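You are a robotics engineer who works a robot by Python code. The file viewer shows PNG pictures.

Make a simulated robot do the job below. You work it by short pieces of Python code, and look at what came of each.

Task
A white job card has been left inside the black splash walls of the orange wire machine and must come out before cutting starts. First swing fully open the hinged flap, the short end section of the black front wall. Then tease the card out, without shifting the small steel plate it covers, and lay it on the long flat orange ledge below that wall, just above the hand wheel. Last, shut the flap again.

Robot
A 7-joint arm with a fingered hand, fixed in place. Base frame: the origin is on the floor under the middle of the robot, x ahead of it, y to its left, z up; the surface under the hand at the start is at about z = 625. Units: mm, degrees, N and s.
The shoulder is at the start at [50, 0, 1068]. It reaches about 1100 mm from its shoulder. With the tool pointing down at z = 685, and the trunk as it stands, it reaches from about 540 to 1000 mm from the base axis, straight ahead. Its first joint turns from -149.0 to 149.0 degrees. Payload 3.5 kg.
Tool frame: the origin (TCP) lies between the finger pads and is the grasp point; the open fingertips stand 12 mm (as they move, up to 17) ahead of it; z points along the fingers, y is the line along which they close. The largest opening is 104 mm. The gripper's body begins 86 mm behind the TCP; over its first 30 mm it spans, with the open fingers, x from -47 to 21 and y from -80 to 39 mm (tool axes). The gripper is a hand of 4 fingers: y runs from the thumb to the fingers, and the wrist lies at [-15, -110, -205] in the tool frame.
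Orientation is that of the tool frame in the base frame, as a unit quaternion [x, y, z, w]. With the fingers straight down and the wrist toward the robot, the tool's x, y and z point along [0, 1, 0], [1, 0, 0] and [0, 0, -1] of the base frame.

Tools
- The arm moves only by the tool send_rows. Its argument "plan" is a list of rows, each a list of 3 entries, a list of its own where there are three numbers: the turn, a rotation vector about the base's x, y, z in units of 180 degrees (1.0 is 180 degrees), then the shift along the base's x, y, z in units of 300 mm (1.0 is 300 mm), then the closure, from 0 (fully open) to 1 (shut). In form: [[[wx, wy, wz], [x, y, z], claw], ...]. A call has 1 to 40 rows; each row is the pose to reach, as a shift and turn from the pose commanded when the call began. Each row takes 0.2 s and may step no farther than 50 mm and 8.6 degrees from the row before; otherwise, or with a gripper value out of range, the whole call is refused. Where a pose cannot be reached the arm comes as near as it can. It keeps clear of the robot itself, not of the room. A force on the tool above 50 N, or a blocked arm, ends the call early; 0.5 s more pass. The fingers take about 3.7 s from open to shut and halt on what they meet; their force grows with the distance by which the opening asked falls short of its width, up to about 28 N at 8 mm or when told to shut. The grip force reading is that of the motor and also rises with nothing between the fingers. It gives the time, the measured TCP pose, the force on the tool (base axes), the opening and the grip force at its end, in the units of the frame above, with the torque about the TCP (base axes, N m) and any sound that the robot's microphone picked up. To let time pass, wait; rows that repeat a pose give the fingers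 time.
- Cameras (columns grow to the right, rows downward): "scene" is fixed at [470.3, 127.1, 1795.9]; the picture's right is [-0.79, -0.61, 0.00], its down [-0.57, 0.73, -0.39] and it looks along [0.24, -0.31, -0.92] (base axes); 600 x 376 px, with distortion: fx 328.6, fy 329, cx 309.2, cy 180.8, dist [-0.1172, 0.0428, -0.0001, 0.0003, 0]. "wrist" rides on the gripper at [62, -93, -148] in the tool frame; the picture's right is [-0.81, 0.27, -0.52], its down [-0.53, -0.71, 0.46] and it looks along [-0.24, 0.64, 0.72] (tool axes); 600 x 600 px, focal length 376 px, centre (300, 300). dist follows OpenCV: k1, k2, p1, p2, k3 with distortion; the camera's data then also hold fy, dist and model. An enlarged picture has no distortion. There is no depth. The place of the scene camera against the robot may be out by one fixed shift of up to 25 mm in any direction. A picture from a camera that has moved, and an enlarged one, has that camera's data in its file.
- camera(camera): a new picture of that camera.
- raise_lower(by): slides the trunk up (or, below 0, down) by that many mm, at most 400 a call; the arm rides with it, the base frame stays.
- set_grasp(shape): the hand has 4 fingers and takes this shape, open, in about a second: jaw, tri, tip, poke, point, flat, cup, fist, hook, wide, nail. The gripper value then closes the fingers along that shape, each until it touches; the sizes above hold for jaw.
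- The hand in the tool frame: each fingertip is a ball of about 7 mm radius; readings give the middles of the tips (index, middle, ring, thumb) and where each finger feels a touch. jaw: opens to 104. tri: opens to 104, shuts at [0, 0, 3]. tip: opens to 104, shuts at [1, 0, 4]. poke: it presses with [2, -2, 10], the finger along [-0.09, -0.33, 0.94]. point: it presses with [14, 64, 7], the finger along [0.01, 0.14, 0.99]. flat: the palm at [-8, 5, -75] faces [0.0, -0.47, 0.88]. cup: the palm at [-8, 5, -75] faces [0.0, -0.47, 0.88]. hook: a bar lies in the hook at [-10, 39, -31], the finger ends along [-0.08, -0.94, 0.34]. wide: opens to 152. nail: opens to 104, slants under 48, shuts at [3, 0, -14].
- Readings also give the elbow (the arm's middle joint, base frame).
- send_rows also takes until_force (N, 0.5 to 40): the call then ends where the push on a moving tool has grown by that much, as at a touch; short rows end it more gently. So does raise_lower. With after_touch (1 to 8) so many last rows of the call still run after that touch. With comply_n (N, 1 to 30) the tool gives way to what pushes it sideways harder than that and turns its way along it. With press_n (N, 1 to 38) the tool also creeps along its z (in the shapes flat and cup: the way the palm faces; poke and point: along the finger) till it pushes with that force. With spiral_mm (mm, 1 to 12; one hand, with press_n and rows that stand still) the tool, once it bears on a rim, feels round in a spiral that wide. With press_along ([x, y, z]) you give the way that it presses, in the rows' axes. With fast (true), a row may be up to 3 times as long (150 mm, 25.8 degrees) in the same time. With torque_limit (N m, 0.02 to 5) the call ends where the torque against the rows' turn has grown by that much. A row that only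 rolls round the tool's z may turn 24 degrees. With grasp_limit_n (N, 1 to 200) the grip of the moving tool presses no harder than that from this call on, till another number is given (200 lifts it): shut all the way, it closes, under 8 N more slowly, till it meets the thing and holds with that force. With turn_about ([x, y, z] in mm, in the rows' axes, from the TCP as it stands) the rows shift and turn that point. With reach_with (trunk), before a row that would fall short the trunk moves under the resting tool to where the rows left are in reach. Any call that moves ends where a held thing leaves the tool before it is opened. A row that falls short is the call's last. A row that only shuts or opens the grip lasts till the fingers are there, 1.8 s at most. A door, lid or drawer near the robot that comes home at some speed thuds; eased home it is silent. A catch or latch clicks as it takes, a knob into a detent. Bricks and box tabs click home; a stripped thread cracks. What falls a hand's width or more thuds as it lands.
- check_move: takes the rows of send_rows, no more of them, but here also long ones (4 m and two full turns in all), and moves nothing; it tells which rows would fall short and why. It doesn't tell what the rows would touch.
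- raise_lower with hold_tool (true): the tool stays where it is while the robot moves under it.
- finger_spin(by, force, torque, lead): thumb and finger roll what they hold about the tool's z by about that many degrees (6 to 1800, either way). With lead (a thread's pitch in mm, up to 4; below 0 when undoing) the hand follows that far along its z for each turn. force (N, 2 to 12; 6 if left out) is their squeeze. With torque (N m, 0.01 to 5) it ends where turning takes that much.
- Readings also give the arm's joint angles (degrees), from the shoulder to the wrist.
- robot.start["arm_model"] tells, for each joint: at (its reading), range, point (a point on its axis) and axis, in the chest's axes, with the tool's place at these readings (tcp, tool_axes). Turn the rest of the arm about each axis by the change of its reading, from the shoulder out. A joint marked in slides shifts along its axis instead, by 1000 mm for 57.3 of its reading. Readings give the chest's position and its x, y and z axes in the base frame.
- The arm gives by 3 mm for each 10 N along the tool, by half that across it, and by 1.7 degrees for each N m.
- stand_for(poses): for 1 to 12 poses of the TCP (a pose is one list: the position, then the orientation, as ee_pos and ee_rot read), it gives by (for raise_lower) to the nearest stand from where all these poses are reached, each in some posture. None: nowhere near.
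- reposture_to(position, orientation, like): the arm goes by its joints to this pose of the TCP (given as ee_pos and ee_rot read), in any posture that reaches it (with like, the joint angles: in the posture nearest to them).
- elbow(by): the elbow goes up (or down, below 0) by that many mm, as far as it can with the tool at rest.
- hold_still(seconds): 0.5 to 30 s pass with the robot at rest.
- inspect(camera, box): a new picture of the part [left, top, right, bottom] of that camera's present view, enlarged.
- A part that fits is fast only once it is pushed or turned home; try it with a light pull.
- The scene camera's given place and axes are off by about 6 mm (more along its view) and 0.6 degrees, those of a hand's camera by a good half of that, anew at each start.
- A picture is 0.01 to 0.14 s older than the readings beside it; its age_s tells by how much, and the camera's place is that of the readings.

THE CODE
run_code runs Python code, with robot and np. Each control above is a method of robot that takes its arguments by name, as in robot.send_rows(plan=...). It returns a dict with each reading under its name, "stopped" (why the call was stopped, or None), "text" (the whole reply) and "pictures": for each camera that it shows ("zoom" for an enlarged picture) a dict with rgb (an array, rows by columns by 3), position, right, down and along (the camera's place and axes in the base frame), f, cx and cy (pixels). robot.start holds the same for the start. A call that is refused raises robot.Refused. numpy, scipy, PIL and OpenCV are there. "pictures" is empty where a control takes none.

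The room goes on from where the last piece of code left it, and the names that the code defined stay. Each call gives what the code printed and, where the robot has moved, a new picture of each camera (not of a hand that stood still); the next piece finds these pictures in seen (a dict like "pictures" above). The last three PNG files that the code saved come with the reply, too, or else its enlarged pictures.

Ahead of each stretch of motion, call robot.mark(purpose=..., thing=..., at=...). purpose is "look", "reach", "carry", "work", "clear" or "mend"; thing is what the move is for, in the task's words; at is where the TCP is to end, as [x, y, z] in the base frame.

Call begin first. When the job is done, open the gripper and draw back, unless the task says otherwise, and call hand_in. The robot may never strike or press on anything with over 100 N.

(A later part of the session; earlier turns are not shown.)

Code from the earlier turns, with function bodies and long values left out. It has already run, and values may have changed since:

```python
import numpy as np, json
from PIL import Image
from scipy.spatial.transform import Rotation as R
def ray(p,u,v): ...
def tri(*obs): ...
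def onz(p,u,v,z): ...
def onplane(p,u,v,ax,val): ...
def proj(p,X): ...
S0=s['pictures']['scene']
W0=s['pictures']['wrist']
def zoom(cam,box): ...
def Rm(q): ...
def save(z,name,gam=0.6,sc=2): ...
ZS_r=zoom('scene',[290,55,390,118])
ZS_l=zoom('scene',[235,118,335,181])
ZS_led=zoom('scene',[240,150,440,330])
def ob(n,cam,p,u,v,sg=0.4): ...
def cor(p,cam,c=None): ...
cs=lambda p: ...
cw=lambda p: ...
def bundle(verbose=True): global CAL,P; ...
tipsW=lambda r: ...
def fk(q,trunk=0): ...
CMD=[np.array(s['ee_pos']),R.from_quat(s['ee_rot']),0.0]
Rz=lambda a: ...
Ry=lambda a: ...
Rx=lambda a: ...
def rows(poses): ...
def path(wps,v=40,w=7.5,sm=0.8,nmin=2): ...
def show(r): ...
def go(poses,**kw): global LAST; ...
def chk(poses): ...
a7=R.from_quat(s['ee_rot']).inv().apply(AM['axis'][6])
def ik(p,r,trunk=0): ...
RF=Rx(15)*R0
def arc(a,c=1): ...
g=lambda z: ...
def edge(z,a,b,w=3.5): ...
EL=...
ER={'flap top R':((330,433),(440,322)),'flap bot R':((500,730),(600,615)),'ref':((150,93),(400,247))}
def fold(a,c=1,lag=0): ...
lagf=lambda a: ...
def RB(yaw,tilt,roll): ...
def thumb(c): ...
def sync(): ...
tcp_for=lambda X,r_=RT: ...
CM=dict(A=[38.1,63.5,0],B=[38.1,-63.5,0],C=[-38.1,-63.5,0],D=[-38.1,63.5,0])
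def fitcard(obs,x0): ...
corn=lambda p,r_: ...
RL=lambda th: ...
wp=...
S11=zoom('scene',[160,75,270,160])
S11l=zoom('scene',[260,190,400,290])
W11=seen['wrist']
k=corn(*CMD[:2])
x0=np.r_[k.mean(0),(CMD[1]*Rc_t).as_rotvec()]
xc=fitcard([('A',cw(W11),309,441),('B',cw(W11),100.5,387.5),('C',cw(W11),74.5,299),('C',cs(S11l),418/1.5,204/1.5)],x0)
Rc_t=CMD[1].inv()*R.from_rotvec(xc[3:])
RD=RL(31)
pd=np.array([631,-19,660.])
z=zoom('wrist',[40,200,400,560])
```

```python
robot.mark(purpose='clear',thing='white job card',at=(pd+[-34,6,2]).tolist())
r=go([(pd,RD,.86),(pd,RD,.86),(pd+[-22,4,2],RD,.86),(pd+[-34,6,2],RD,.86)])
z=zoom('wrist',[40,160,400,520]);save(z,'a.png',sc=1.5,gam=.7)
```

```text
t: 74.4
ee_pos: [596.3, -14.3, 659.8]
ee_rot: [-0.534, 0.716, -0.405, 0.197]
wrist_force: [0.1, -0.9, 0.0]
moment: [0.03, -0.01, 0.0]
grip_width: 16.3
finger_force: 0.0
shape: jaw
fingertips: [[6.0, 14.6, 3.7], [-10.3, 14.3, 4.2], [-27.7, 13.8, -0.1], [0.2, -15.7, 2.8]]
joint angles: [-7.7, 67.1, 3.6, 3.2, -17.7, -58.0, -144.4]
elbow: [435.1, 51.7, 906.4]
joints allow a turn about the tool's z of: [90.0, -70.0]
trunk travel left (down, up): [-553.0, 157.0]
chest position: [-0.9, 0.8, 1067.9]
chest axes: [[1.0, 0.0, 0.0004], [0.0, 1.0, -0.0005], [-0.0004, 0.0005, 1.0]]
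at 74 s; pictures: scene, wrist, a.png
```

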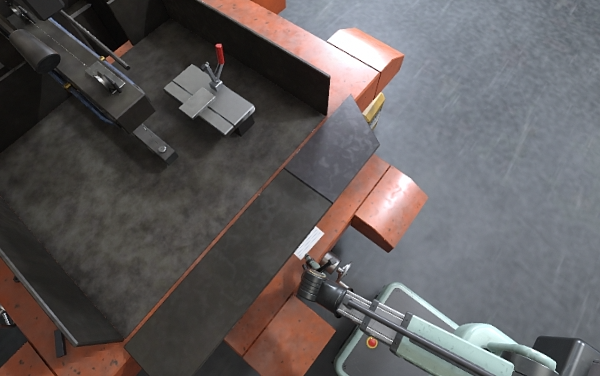

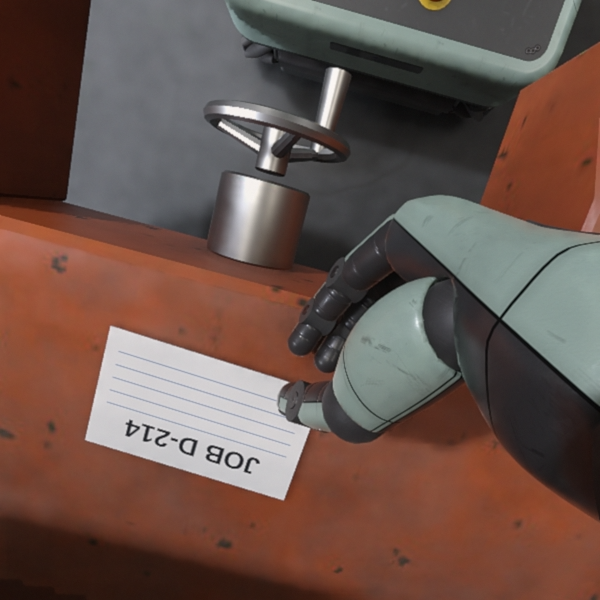

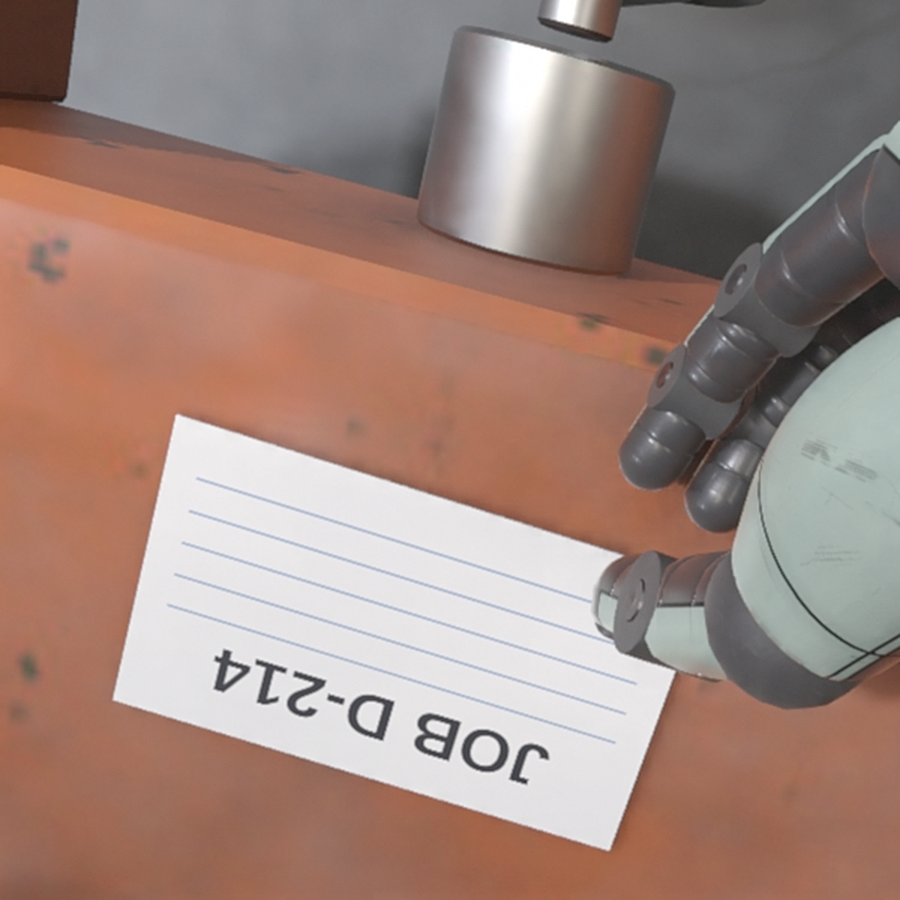

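```python
xc=fitcard([('A',cw(z),609/1.5,850/1.5),('B',cw(z),113/1.5,699/1.5),('C',cw(z),177/1.5,414/1.5)],np.array([650,-65,625,0,0,0.]))
print([onz(cw(z),u/1.5,v/1.5,626) for u,v in [(609,850),(113,699),(177,414),(0,200),(600,363)]])
sync()
HF=np.array([803,0,880.]);G=np.array([811,-300,1047.]);RG=RF
pg,Rg,_=fold(90,1,10)
wp=[([560,-55,730],RB(-12,35,30),.75),([560,-190,820],RB(0,28,95),.6),([565,-290,880],RB(10,18,155),.55),([578,-300,889],Rg,.55),(pg,Rg,.55)]
pl=path(wp,v=32,w=8);print(len(pl))
for p,r_,c in pl: print(p.round(),ik(p,r_))
chk(pl)
```

```text
card [655.3 -60.8 627.9] [-0.5  0.1 -3.3] [ 0. -0. -0.  0.  0.  0.]
[array([6.981e+02, 5.000e-01, 6.260e+02]), array([ 691.6, -127.7,  626. ]), array([ 614.7, -123.2,  626. ]), array([ 576.7, -168.9,  626. ]), array([577.3, -32.5, 626. ])]
27
[595. -16. 663.] {'W': array([518.,  57., 871.]), 'L': 512, 'el': -23, 'j5': -16, 'j6': -57, 'j7': -145}
[589. -22. 673.] {'W': array([508.,  37., 884.]), 'L': 495, 'el': -22, 'j5': -11, 'j6': -55, 'j7': -148}
[581. -31. 689.] {'W': array([491.,   5., 901.]), 'L': 472, 'el': -21, 'j5': -3, 'j6': -53, 'j7': -153}
[573. -41. 705.] {'W': array([473., -26., 916.]), 'L': 451, 'el': -20, 'j5': 7, 'j6': -51, 'j7': -158}
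[565. -51. 721.] {'W': array([456., -58., 927.]), 'L': 434, 'el': -19, 'j5': 17, 'j6': -51, 'j7': -165}
[561. -65. 735.] {'W': array([443., -92., 935.]), 'L': 425, 'el': -18, 'j5': 26, 'j6': -52, 'j7': -170}
[560. -81. 748.] {'W': array([ 434., -127.,  939.]), 'L': 425, 'el': -18, 'j5': 35, 'j6': -55, 'j7': -174}
[560. -99. 760.] {'W': array([ 426., -161.,  940.]), 'L': 429, 'el': -17, 'j5': 43, 'j6': -59, 'j7': -177}
[ 560. -117.  771.] {'W': array([ 418., -193.,  940.]), 'L': 435, 'el': -17, 'j5': 50, 'j6': -63, 'j7': -178}
[ 560. -135.  783.] {'W': array([ 409., -223.,  937.]), 'L': 443, 'el': -17, 'j5': 56, 'j6': -67, 'j7': -178}
[ 560. -153.  795.] {'W': array([ 400., -251.,  933.]), 'L': 452, 'el': -17, 'j5': 62, 'j6': -70, 'j7': -178}
[ 560. -170.  807.] {'W': array([ 391., -276.,  928.]), 'L': 461, 'el': -18, 'j5': 68, 'j6': -73, 'j7': -176}
[ 560. -187.  818.] {'W': array([ 383., -299.,  921.]), 'L': 472, 'el': -18, 'j5': 73, 'j6': -76, 'j7': -174}
[ 561. -202.  827.] {'W': array([ 377., -319.,  913.]), 'L': 484, 'el': -19, 'j5': 78, 'j6': -79, 'j7': -170}
[ 561. -216.  836.] {'W': array([ 373., -337.,  904.]), 'L': 496, 'el': -19, 'j5': 83, 'j6': -82, 'j7': -166}
[ 562. -230.  844.] {'W': array([ 369., -352.,  894.]), 'L': 507, 'el': -20, 'j5': 88, 'j6': -84, 'j7': -162}
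[ 563. -244.  852.] {'W': array([ 365., -364.,  884.]), 'L': 516, 'el': -21, 'j5': 93, 'j6': -85, 'j7': -157}
[ 563. -257.  860.] {'W': array([ 362., -374.,  874.]), 'L': 525, 'el': -22, 'j5': 98, 'j6': -86, 'j7': -153}
[ 564. -271.  869.] {'W': array([ 358., -382.,  865.]), 'L': 532, 'el': -22, 'j5': 103, 'j6': -86, 'j7': -148}
[ 565. -283.  876.] {'W': array([ 356., -386.,  856.]), 'L': 537, 'el': -23, 'j5': 108, 'j6': -85, 'j7': -143}
[ 567. -291.  881.] {'W': array([ 357., -386.,  846.]), 'L': 541, 'el': -24, 'j5': 113, 'j6': -85, 'j7': -138}
[ 571. -295.  884.] {'W': array([ 360., -382.,  834.]), 'L': 545, 'el': -25, 'j5': 118, 'j6': -84, 'j7': -133}
[ 575. -297.  887.] {'W': array([ 364., -375.,  824.]), 'L': 548, 'el': -27, 'j5': 122, 'j6': -83, 'j7': -129}
[ 587. -299.  888.] {'W': array([ 377., -370.,  816.]), 'L': 555, 'el': -27, 'j5': 126, 'j6': -81, 'j7': -126}
[ 610. -300.  888.] {'W': array([ 400., -368.,  814.]), 'L': 568, 'el': -27, 'j5': 128, 'j6': -79, 'j7': -125}
[ 630. -300.  888.] {'W': array([ 419., -367.,  813.]), 'L': 580, 'el': -26, 'j5': 129, 'j6': -77, 'j7': -126}
[ 636. -300.  888.] {'W': array([ 425., -367.,  813.]), 'L': 584, 'el': -26, 'j5': 129, 'j6': -77, 'j7': -126}
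would fall short: row 8, 9, 10, 11, 12, 13 (row 8: joint 4, 7 at its end (1 is at the shoulder); short by 22.0 mm and 8.0 degrees; another posture of the arm reaches the last pose; with reach_with the robot looks for a place from which the rows are in reach)
fingertips at the last pose, as now bent (base frame): [[640.0, -292.0, 902.0], [644.0, -308.0, 900.0], [645.0, -326.0, 900.0], [635.0, -298.0, 872.0]]
at 74 s; pictures: scene, wrist
```

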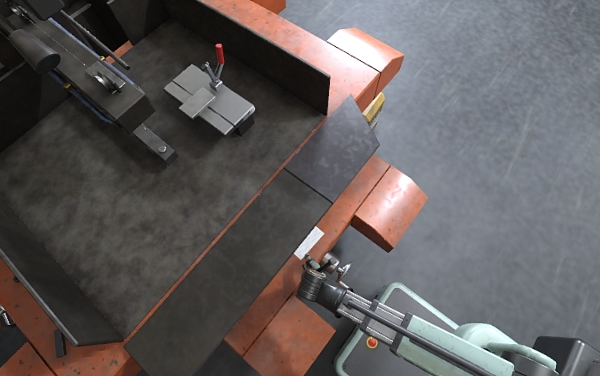

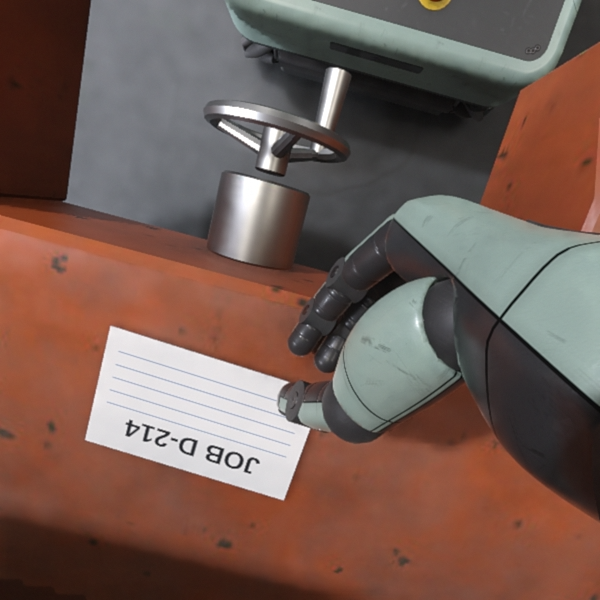

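```python
def setj7(p,r_,j):
    for _ in range(4):
        e=(j-ik(p,r_)['j7']+180)%360-180;r_=r_*R.from_rotvec(a7*np.radians(e))
    return r_
wp=[([568,-55,730],RB(-12,35,30),.75),([568,-190,820],RB(0,28,95),.6),([565,-290,880],RB(10,18,155),.55),([578,-300,889],Rg,.55),(pg,Rg,.55)]
for i,j in ((0,-146),(1,-146)): wp[i]=(wp[i][0],setj7(wp[i][0],wp[i][1],j),wp[i][2])
pl=path(wp,v=32,w=8);print(len(pl))
for p,r_,c in pl: print(p.round(),ik(p,r_),round(max((p+r_.apply(x))[0] for x in [(0,-38,10),(14,38,10),(-35,38,8),(62,-93,-148),(0,-80,-86)])))
chk(pl)
```

```text
27
[595. -16. 662.] {'W': array([520.,  59., 870.]), 'L': 514, 'el': -23, 'j5': -17, 'j6': -58, 'j7': -144} 625
[592. -20. 670.] {'W': array([516.,  45., 881.]), 'L': 505, 'el': -22, 'j5': -13, 'j6': -57, 'j7': -144} 621
[588. -27. 681.] {'W': array([509.,  23., 895.]), 'L': 492, 'el': -21, 'j5': -7, 'j6': -56, 'j7': -144} 615
[583. -33. 693.] {'W': array([500.,  -1., 909.]), 'L': 478, 'el': -20, 'j5': 0, 'j6': -54, 'j7': -145} 607
[578. -40. 704.] {'W': array([490., -23., 920.]), 'L': 465, 'el': -19, 'j5': 6, 'j6': -54, 'j7': -145} 600
[574. -47. 716.] {'W': array([478., -45., 929.]), 'L': 453, 'el': -18, 'j5': 13, 'j6': -53, 'j7': -146} 592
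[570. -56. 728.] {'W': array([467., -69., 937.]), 'L': 443, 'el': -17, 'j5': 21, 'j6': -53, 'j7': -147} 591
[568. -70. 739.] {'W': array([ 459., -100.,  944.]), 'L': 440, 'el': -16, 'j5': 28, 'j6': -54, 'j7': -149} 592
[568. -86. 750.] {'W': array([ 453., -134.,  948.]), 'L': 442, 'el': -16, 'j5': 36, 'j6': -57, 'j7': -152} 595
[ 568. -103.  762.] {'W': array([ 446., -168.,  949.]), 'L': 447, 'el': -15, 'j5': 43, 'j6': -61, 'j7': -153} 597
[ 568. -119.  773.] {'W': array([ 438., -201.,  949.]), 'L': 453, 'el': -15, 'j5': 50, 'j6': -64, 'j7': -153} 600
[ 568. -136.  784.] {'W': array([ 430., -231.,  947.]), 'L': 461, 'el': -15, 'j5': 56, 'j6': -68, 'j7': -152} 602
[ 568. -153.  795.] {'W': array([ 421., -259.,  943.]), 'L': 470, 'el': -15, 'j5': 62, 'j6': -71, 'j7': -151} 603
[ 568. -170.  806.] {'W': array([ 412., -283.,  937.]), 'L': 478, 'el': -16, 'j5': 67, 'j6': -74, 'j7': -149} 604
[ 568. -187.  818.] {'W': array([ 402., -307.,  930.]), 'L': 487, 'el': -16, 'j5': 73, 'j6': -76, 'j7': -147} 605
[ 568. -205.  829.] {'W': array([ 390., -328.,  918.]), 'L': 497, 'el': -18, 'j5': 79, 'j6': -78, 'j7': -146} 604
[ 567. -224.  841.] {'W': array([ 379., -348.,  904.]), 'L': 507, 'el': -19, 'j5': 86, 'j6': -81, 'j7': -145} 602
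[ 566. -243.  852.] {'W': array([ 370., -363.,  890.]), 'L': 516, 'el': -20, 'j5': 93, 'j6': -82, 'j7': -145} 599
[ 566. -262.  863.] {'W': array([ 362., -376.,  875.]), 'L': 526, 'el': -22, 'j5': 100, 'j6': -84, 'j7': -143} 596
[ 566. -280.  874.] {'W': array([ 357., -384.,  860.]), 'L': 534, 'el': -23, 'j5': 106, 'j6': -85, 'j7': -141} 593
[ 567. -290.  881.] {'W': array([ 357., -386.,  847.]), 'L': 541, 'el': -24, 'j5': 112, 'j6': -85, 'j7': -138} 593
[ 571. -294.  884.] {'W': array([ 360., -382.,  835.]), 'L': 545, 'el': -25, 'j5': 117, 'j6': -84, 'j7': -133} 595
[ 575. -297.  886.] {'W': array([ 364., -376.,  824.]), 'L': 548, 'el': -26, 'j5': 122, 'j6': -83, 'j7': -129} 599
[ 587. -299.  888.] {'W': array([ 376., -370.,  816.]), 'L': 554, 'el': -27, 'j5': 126, 'j6': -81, 'j7': -126} 610
[ 610. -300.  888.] {'W': array([ 399., -368.,  814.]), 'L': 568, 'el': -27, 'j5': 128, 'j6': -79, 'j7': -125} 633
[ 630. -300.  888.] {'W': array([ 419., -367.,  813.]), 'L': 580, 'el': -26, 'j5': 129, 'j6': -77, 'j7': -126} 653
[ 636. -300.  888.] {'W': array([ 425., -367.,  813.]), 'L': 584, 'el': -26, 'j5': 129, 'j6': -77, 'j7': -126} 659
every row is in reach
fingertips at the last pose, as now bent (base frame): [[640.0, -292.0, 902.0], [644.0, -308.0, 900.0], [645.0, -326.0, 900.0], [635.0, -298.0, 872.0]]
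at 74 s; pictures: scene, wrist
```

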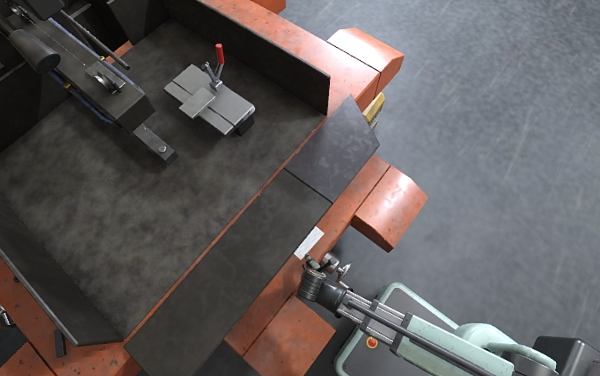

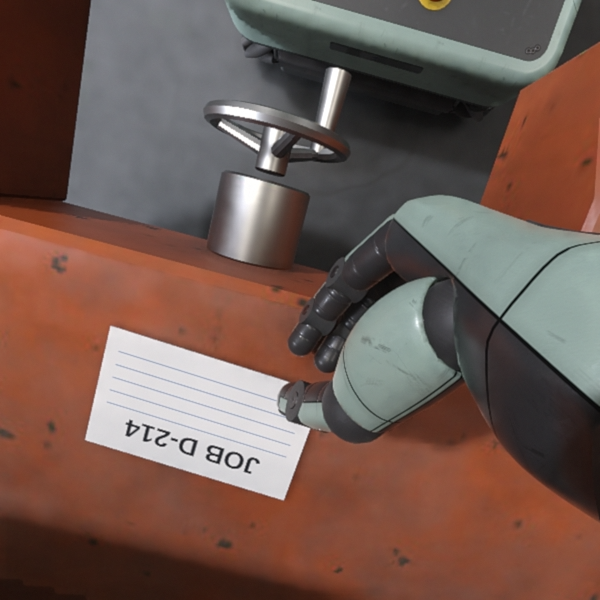

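```python
wp[1]=([556,-190,820],wp[1][1],.6);wp[2]=([558,-290,880],wp[2][1],.55)
robot.mark(purpose='reach',thing='hinged flap',at=pg.tolist())
r=go(path(wp,v=32,w=8))
if not r['stopped'] and np.linalg.norm(r['wrist_force'])<3 and np.linalg.norm(r['ee_pos']-pg)<5:
    r=go([(pg,Rg,1)],grasp_limit_n=18)
```

```text
t: 80.3
ee_pos: [633.4, -298.4, 886.1]
ee_rot: [0.476, 0.595, 0.525, 0.379]
wrist_force: [0.0, 0.2, 0.2]
moment: [-0.01, 0.0, 0.01]
grip_width: 45.8
finger_force: 0.1
shape: jaw
fingertips: [[5.7, 29.0, 3.6], [-10.4, 30.3, 5.0], [-28.6, 29.8, -0.7], [-0.4, -30.8, 2.0]]
joint angles: [44.5, 63.9, 5.4, 5.1, 129.5, -77.5, -125.5]
elbow: [357.4, -303.7, 855.7]
joints allow a turn about the tool's z of: [90.0, -70.0]
trunk travel left (down, up): [-553.0, 157.0]
chest position: [-0.9, -0.6, 1066.7]
chest axes: [[1.0, 0.0, 0.0005], [0.0, 1.0, 0.0001], [-0.0005, -0.0001, 1.0]]
t: 82.3
ee_pos: [633.7, -298.5, 886.4]
ee_rot: [0.475, 0.596, 0.524, 0.38]
wrist_force: [1.6, -0.4, 1.0]
mean force: [0.19, -0.17, 0.81]
moment: [-0.11, -0.06, -0.06]
grip_width: 9.0
finger_force: 17.9
shape: jaw
fingertips: [[6.4, 11.0, 4.0], [-10.8, 11.6, 4.5], [-26.8, 13.3, -0.5], [0.1, -11.8, 3.1]]
touch: [[6.0, 7.0, 3.5], [-10.9, 7.3, 3.8], [-26.8, 8.2, 1.5], [-0.1, -6.8, 2.0]]
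joint angles: [44.5, 63.9, 5.5, 5.1, 129.6, -77.5, -125.8]
elbow: [359.0, -305.8, 854.7]
joints allow a turn about the tool's z of: [90.0, -70.0]
trunk travel left (down, up): [-553.0, 157.0]
chest position: [-0.9, -0.6, 1066.7]
chest axes: [[1.0, 0.0, 0.0006], [0.0, 1.0, 0.0001], [-0.0006, -0.0001, 1.0]]
at 82 s; pictures: scene, wrist
```

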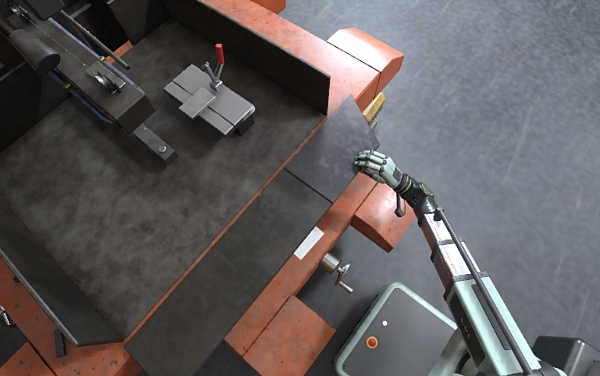

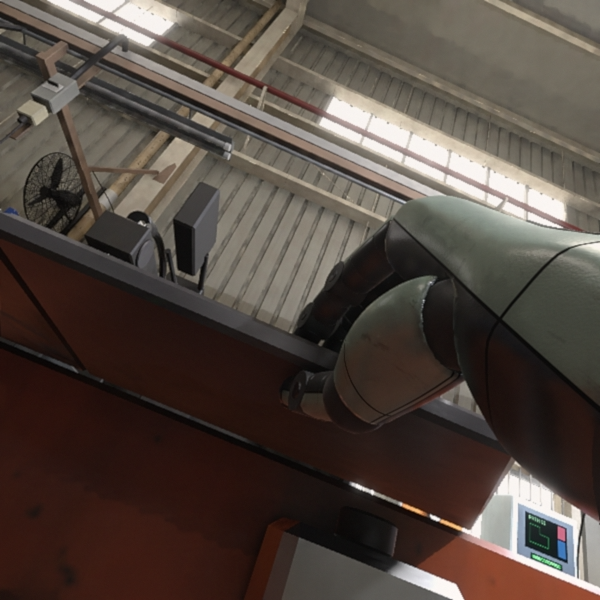

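```python
sync();G=np.array([809.5,-298.5,1049.3])
lg=lambda a:max(0,(a-45)*10/45)
robot.mark(purpose='work',thing='hinged flap',at=[812,-298.5,1049])
angs=[89,86.5,82.5]+list(np.arange(77.5,17,-5))+[13,9.5,7,5,3.5,2.2,1.2,.4,-.3,-.9,-1.5]
r=go([fold(a,1,lg(a)) for a in angs])
zl5=zoom('scene',[235,118,335,181]);zr5=zoom('scene',[290,55,390,118])
for n,e in EL.items(): print(n,round(edge(zl5,*e)-edge(ZS_l,*e),2))
Image.fromarray(np.dstack([g(ZS_l),g(zl5),g(zl5)])).resize((1200,754),Image.LANCZOS).save('c.png')
```

```text
t: 88.1
ee_pos: [814.4, -300.7, 1048.6]
ee_rot: [0.703, 0.699, 0.083, -0.101]
wrist_force: [-1.6, -0.9, -1.7]
moment: [-0.02, -0.01, 0.03]
grip_width: 7.0
finger_force: 17.6
shape: jaw
fingertips: [[6.9, 6.7, 2.2], [-10.1, 7.8, 1.7], [-27.5, 7.7, -1.2], [-0.2, -14.5, 3.9]]
touch: [[7.3, 3.4, 2.1], [-9.6, 3.0, 2.1], [-27.4, 3.0, -1.2], [-0.3, -9.8, 3.9]]
joint angles: [29.1, 103.3, 10.9, 10.6, 28.2, -77.5, -23.7]
elbow: [625.5, -318.3, 1221.8]
joints allow a turn about the tool's z of: [110.0, -40.0]
trunk travel left (down, up): [-553.0, 157.0]
chest position: [-0.5, -0.8, 1066.7]
chest axes: [[1.0, -0.0001, 0.0002], [0.0001, 1.0, 0.0003], [-0.0002, -0.0003, 1.0]]
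heard: click
wall top 0.88
flap top L 2.69
flap bot L 0.02
wall bot 0.06
flap bot M 0.03
ref 0.1
at 88 s; pictures: scene, wrist, c.png
```

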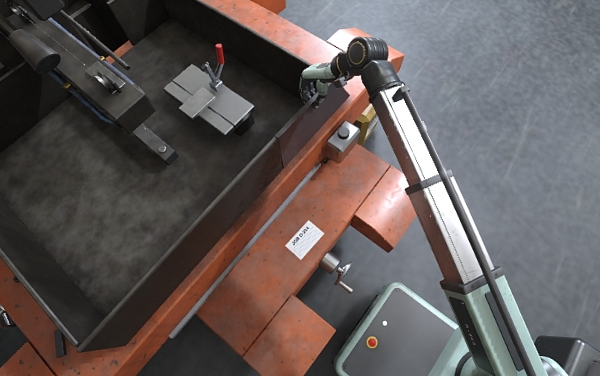

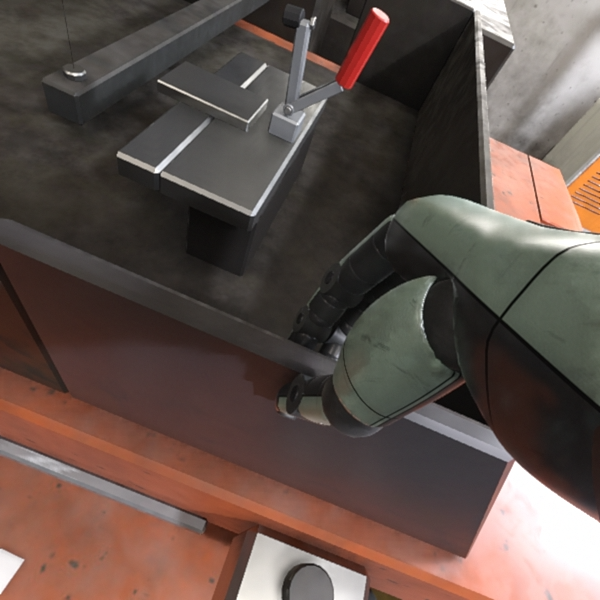

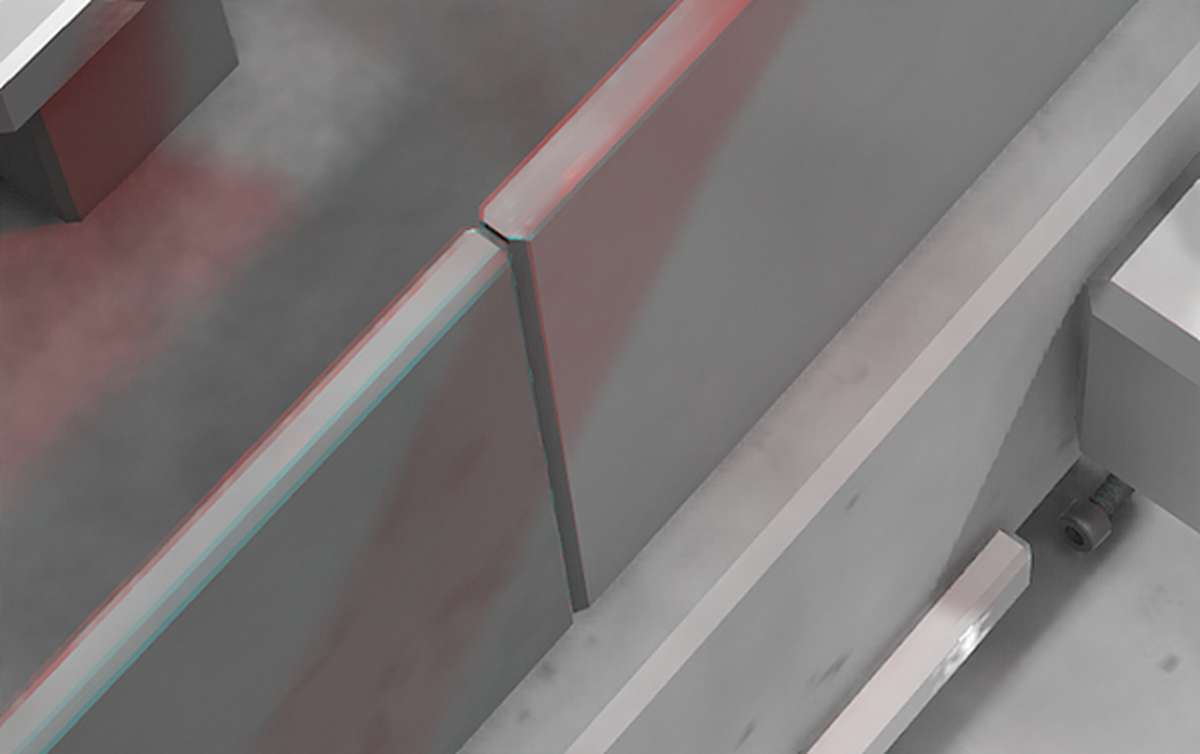

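```python
robot.mark(purpose='work',thing='hinged flap',at=(CMD[0]+[5,0,0]).tolist())
b=CMD[0].copy()
r=go([(b+[d,0,0],CMD[1],1) for d in (2,4,5.5)],until_force=12)
zl5=zoom('scene',[235,118,335,181]);off=edge(zl5,*EL['flap top L'])-edge(ZS_l,*EL['flap top L']);print('off px',off)
if off<.8:
    robot.mark(purpose='clear',thing='hinged flap',at=[680,-300,1190])
    p=CMD[0]-[3,0,0];rr=CMD[1]
    r=go([(p,rr,.8),(p,rr,.5)])
    r=go(path([([812,-303,1125],RF,.45),([680,-300,1190],RF,0)],v=28)+[([680,-300,1190],RF,0)])
    zl5=zoom('scene',[235,118,335,181]);zr5=zoom('scene',[290,55,390,118])
    for n,e in EL.items(): print(n,round(edge(zl5,*e)-edge(ZS_l,*e),2))
    for n,e in ER.items(): print(n,round(edge(zr5,*e)-edge(ZS_r,*e),2))
    SE=robot.camera(camera='scene')['pictures']['scene']
    Image.fromarray(np.dstack([g(S0),g(SE),g(SE)])).resize((1500,940),Image.LANCZOS).save('c.png')
    save(zoom('scene',[240,150,440,330]),'a.png',gam=.8,sc=1.5)
```

```text
t: 89.1
ee_pos: [816.2, -299.1, 1049.2]
ee_rot: [0.702, 0.7, 0.081, -0.104]
wrist_force: [-11.0, -0.9, -4.3]
moment: [-0.01, -0.01, 0.02]
grip_width: 6.6
finger_force: 17.9
shape: jaw
fingertips: [[7.3, 5.7, 2.2], [-10.5, 6.4, 0.8], [-27.4, 7.5, -0.7], [0.1, -17.2, 3.4]]
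touch: [[7.6, 0.4, 2.4], [-10.0, 1.0, 0.4], [-27.4, 1.2, -1.5], [-0.2, -12.3, 4.0]]
joint angles: [28.9, 103.2, 11.0, 10.7, 28.0, -77.7, -23.4]
elbow: [629.4, -321.2, 1223.9]
joints allow a turn about the tool's z of: [110.0, -40.0]
trunk travel left (down, up): [-553.0, 157.0]
chest position: [-1.3, -0.9, 1066.6]
chest axes: [[1.0, -0.0002, 0.0009], [0.0002, 1.0, 0.0004], [-0.0009, -0.0004, 1.0]]
off px -0.0437454603839485
t: 91.4
ee_pos: [817.8, -298.7, 1049.3]
ee_rot: [0.703, 0.7, 0.082, -0.102]
wrist_force: [0.4, 0.7, -0.8]
moment: [0.03, 0.05, 0.0]
grip_width: 51.3
finger_force: 0.1
shape: jaw
fingertips: [[5.9, 34.1, 4.1], [-10.2, 33.0, 3.2], [-26.9, 34.1, -0.1], [0.1, -33.4, 2.6]]
joint angles: [28.9, 103.3, 11.0, 10.7, 28.1, -77.6, -23.4]
elbow: [624.9, -321.7, 1224.5]
joints allow a turn about the tool's z of: [110.0, -40.0]
trunk travel left (down, up): [-553.0, 157.0]
chest position: [-0.5, -0.7, 1066.7]
chest axes: [[1.0, 0.0, 0.0002], [0.0, 1.0, 0.0001], [-0.0002, -0.0001, 1.0]]
t: 94.3
ee_pos: [680.1, -298.4, 1189.8]
ee_rot: [0.702, 0.701, 0.088, -0.092]
wrist_force: [-0.6, -0.1, 0.4]
moment: [-0.02, 0.0, 0.01]
grip_width: 98.4
finger_force: 0.1
shape: jaw
fingertips: [[5.9, 58.9, 3.3], [-10.8, 58.6, 5.0], [-28.4, 59.0, 0.4], [-0.2, -59.9, 0.8]]
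joint angles: [35.0, 116.6, 9.1, 8.8, 30.5, -90.7, -22.4]
elbow: [497.5, -313.3, 1339.7]
joints allow a turn about the tool's z of: [100.0, -40.0]
trunk travel left (down, up): [-553.0, 157.0]
chest position: [-0.7, -0.6, 1066.7]
chest axes: [[1.0, 0.0, 0.0004], [0.0, 1.0, 0.0001], [-0.0004, -0.0001, 1.0]]
wall top -0.88
flap top L 0.05
flap bot L 0.01
wall bot 0.0
flap bot M 0.0
ref 0.02
flap top R 0.0
flap bot R -0.03
ref 0.2
at 94 s; pictures: scene, wrist, c.png, a.png
```

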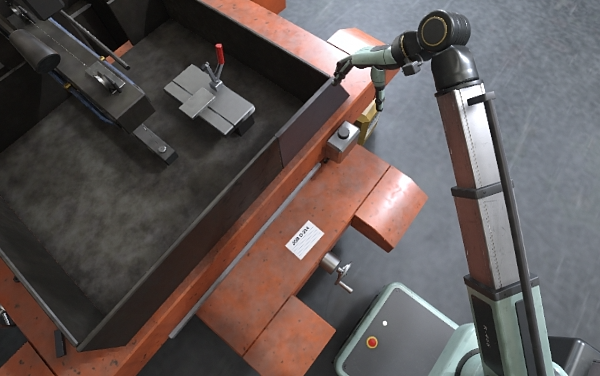

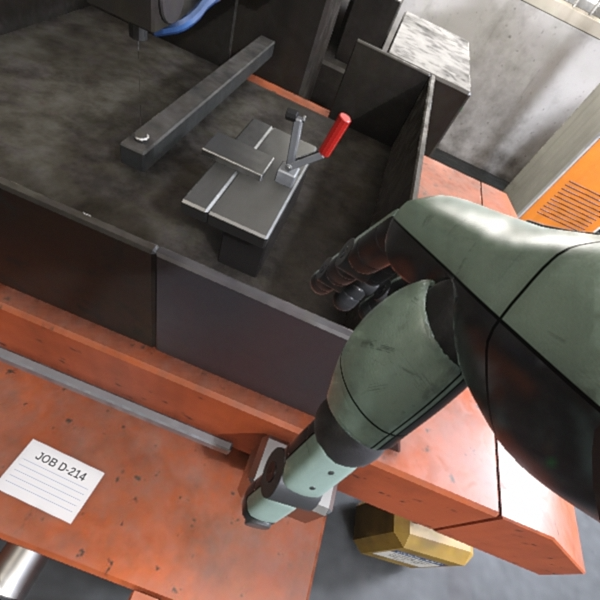

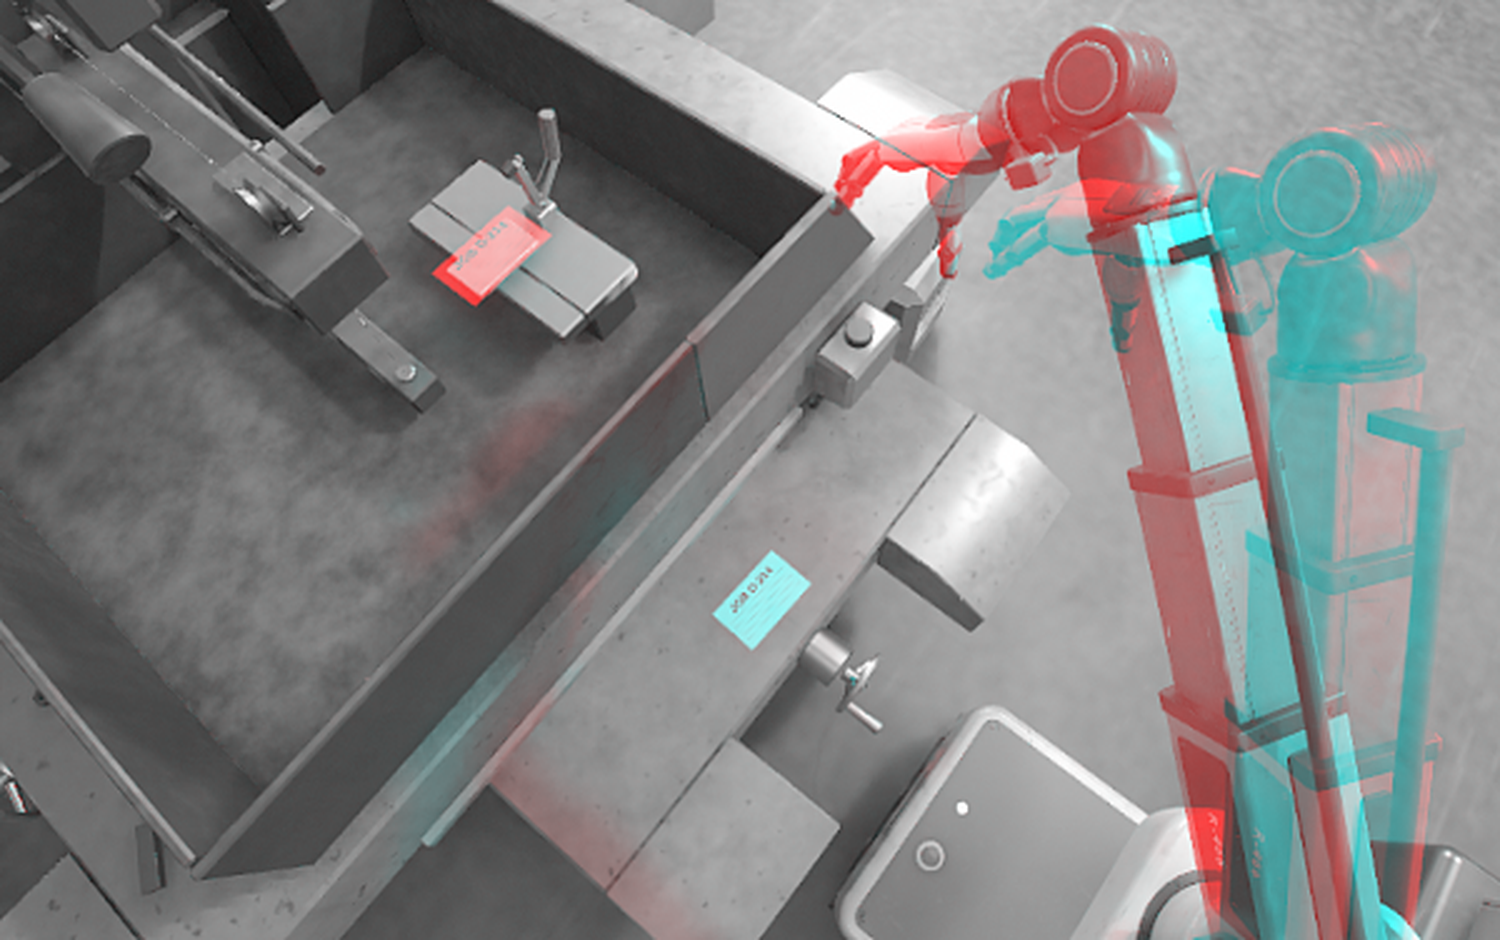

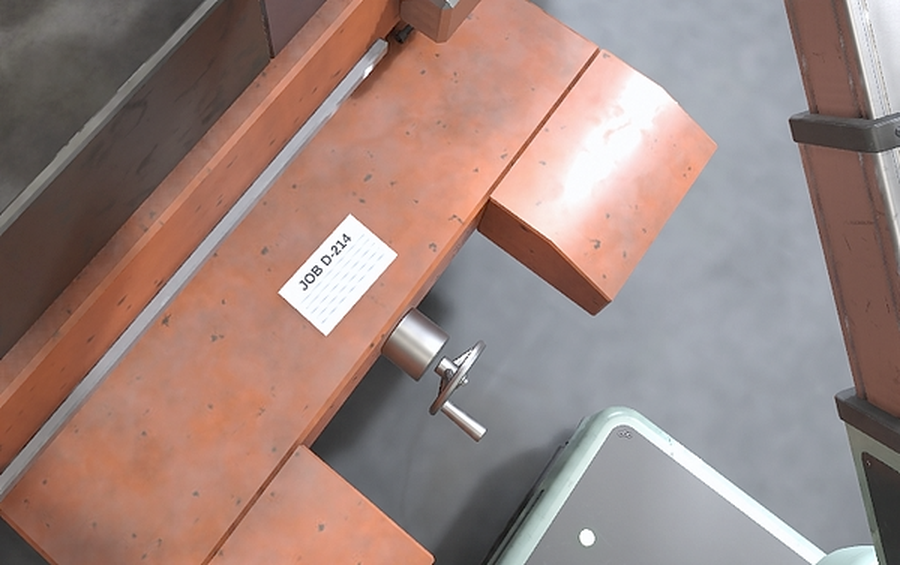

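Request:
hand_in()

```text
Handed in.
```

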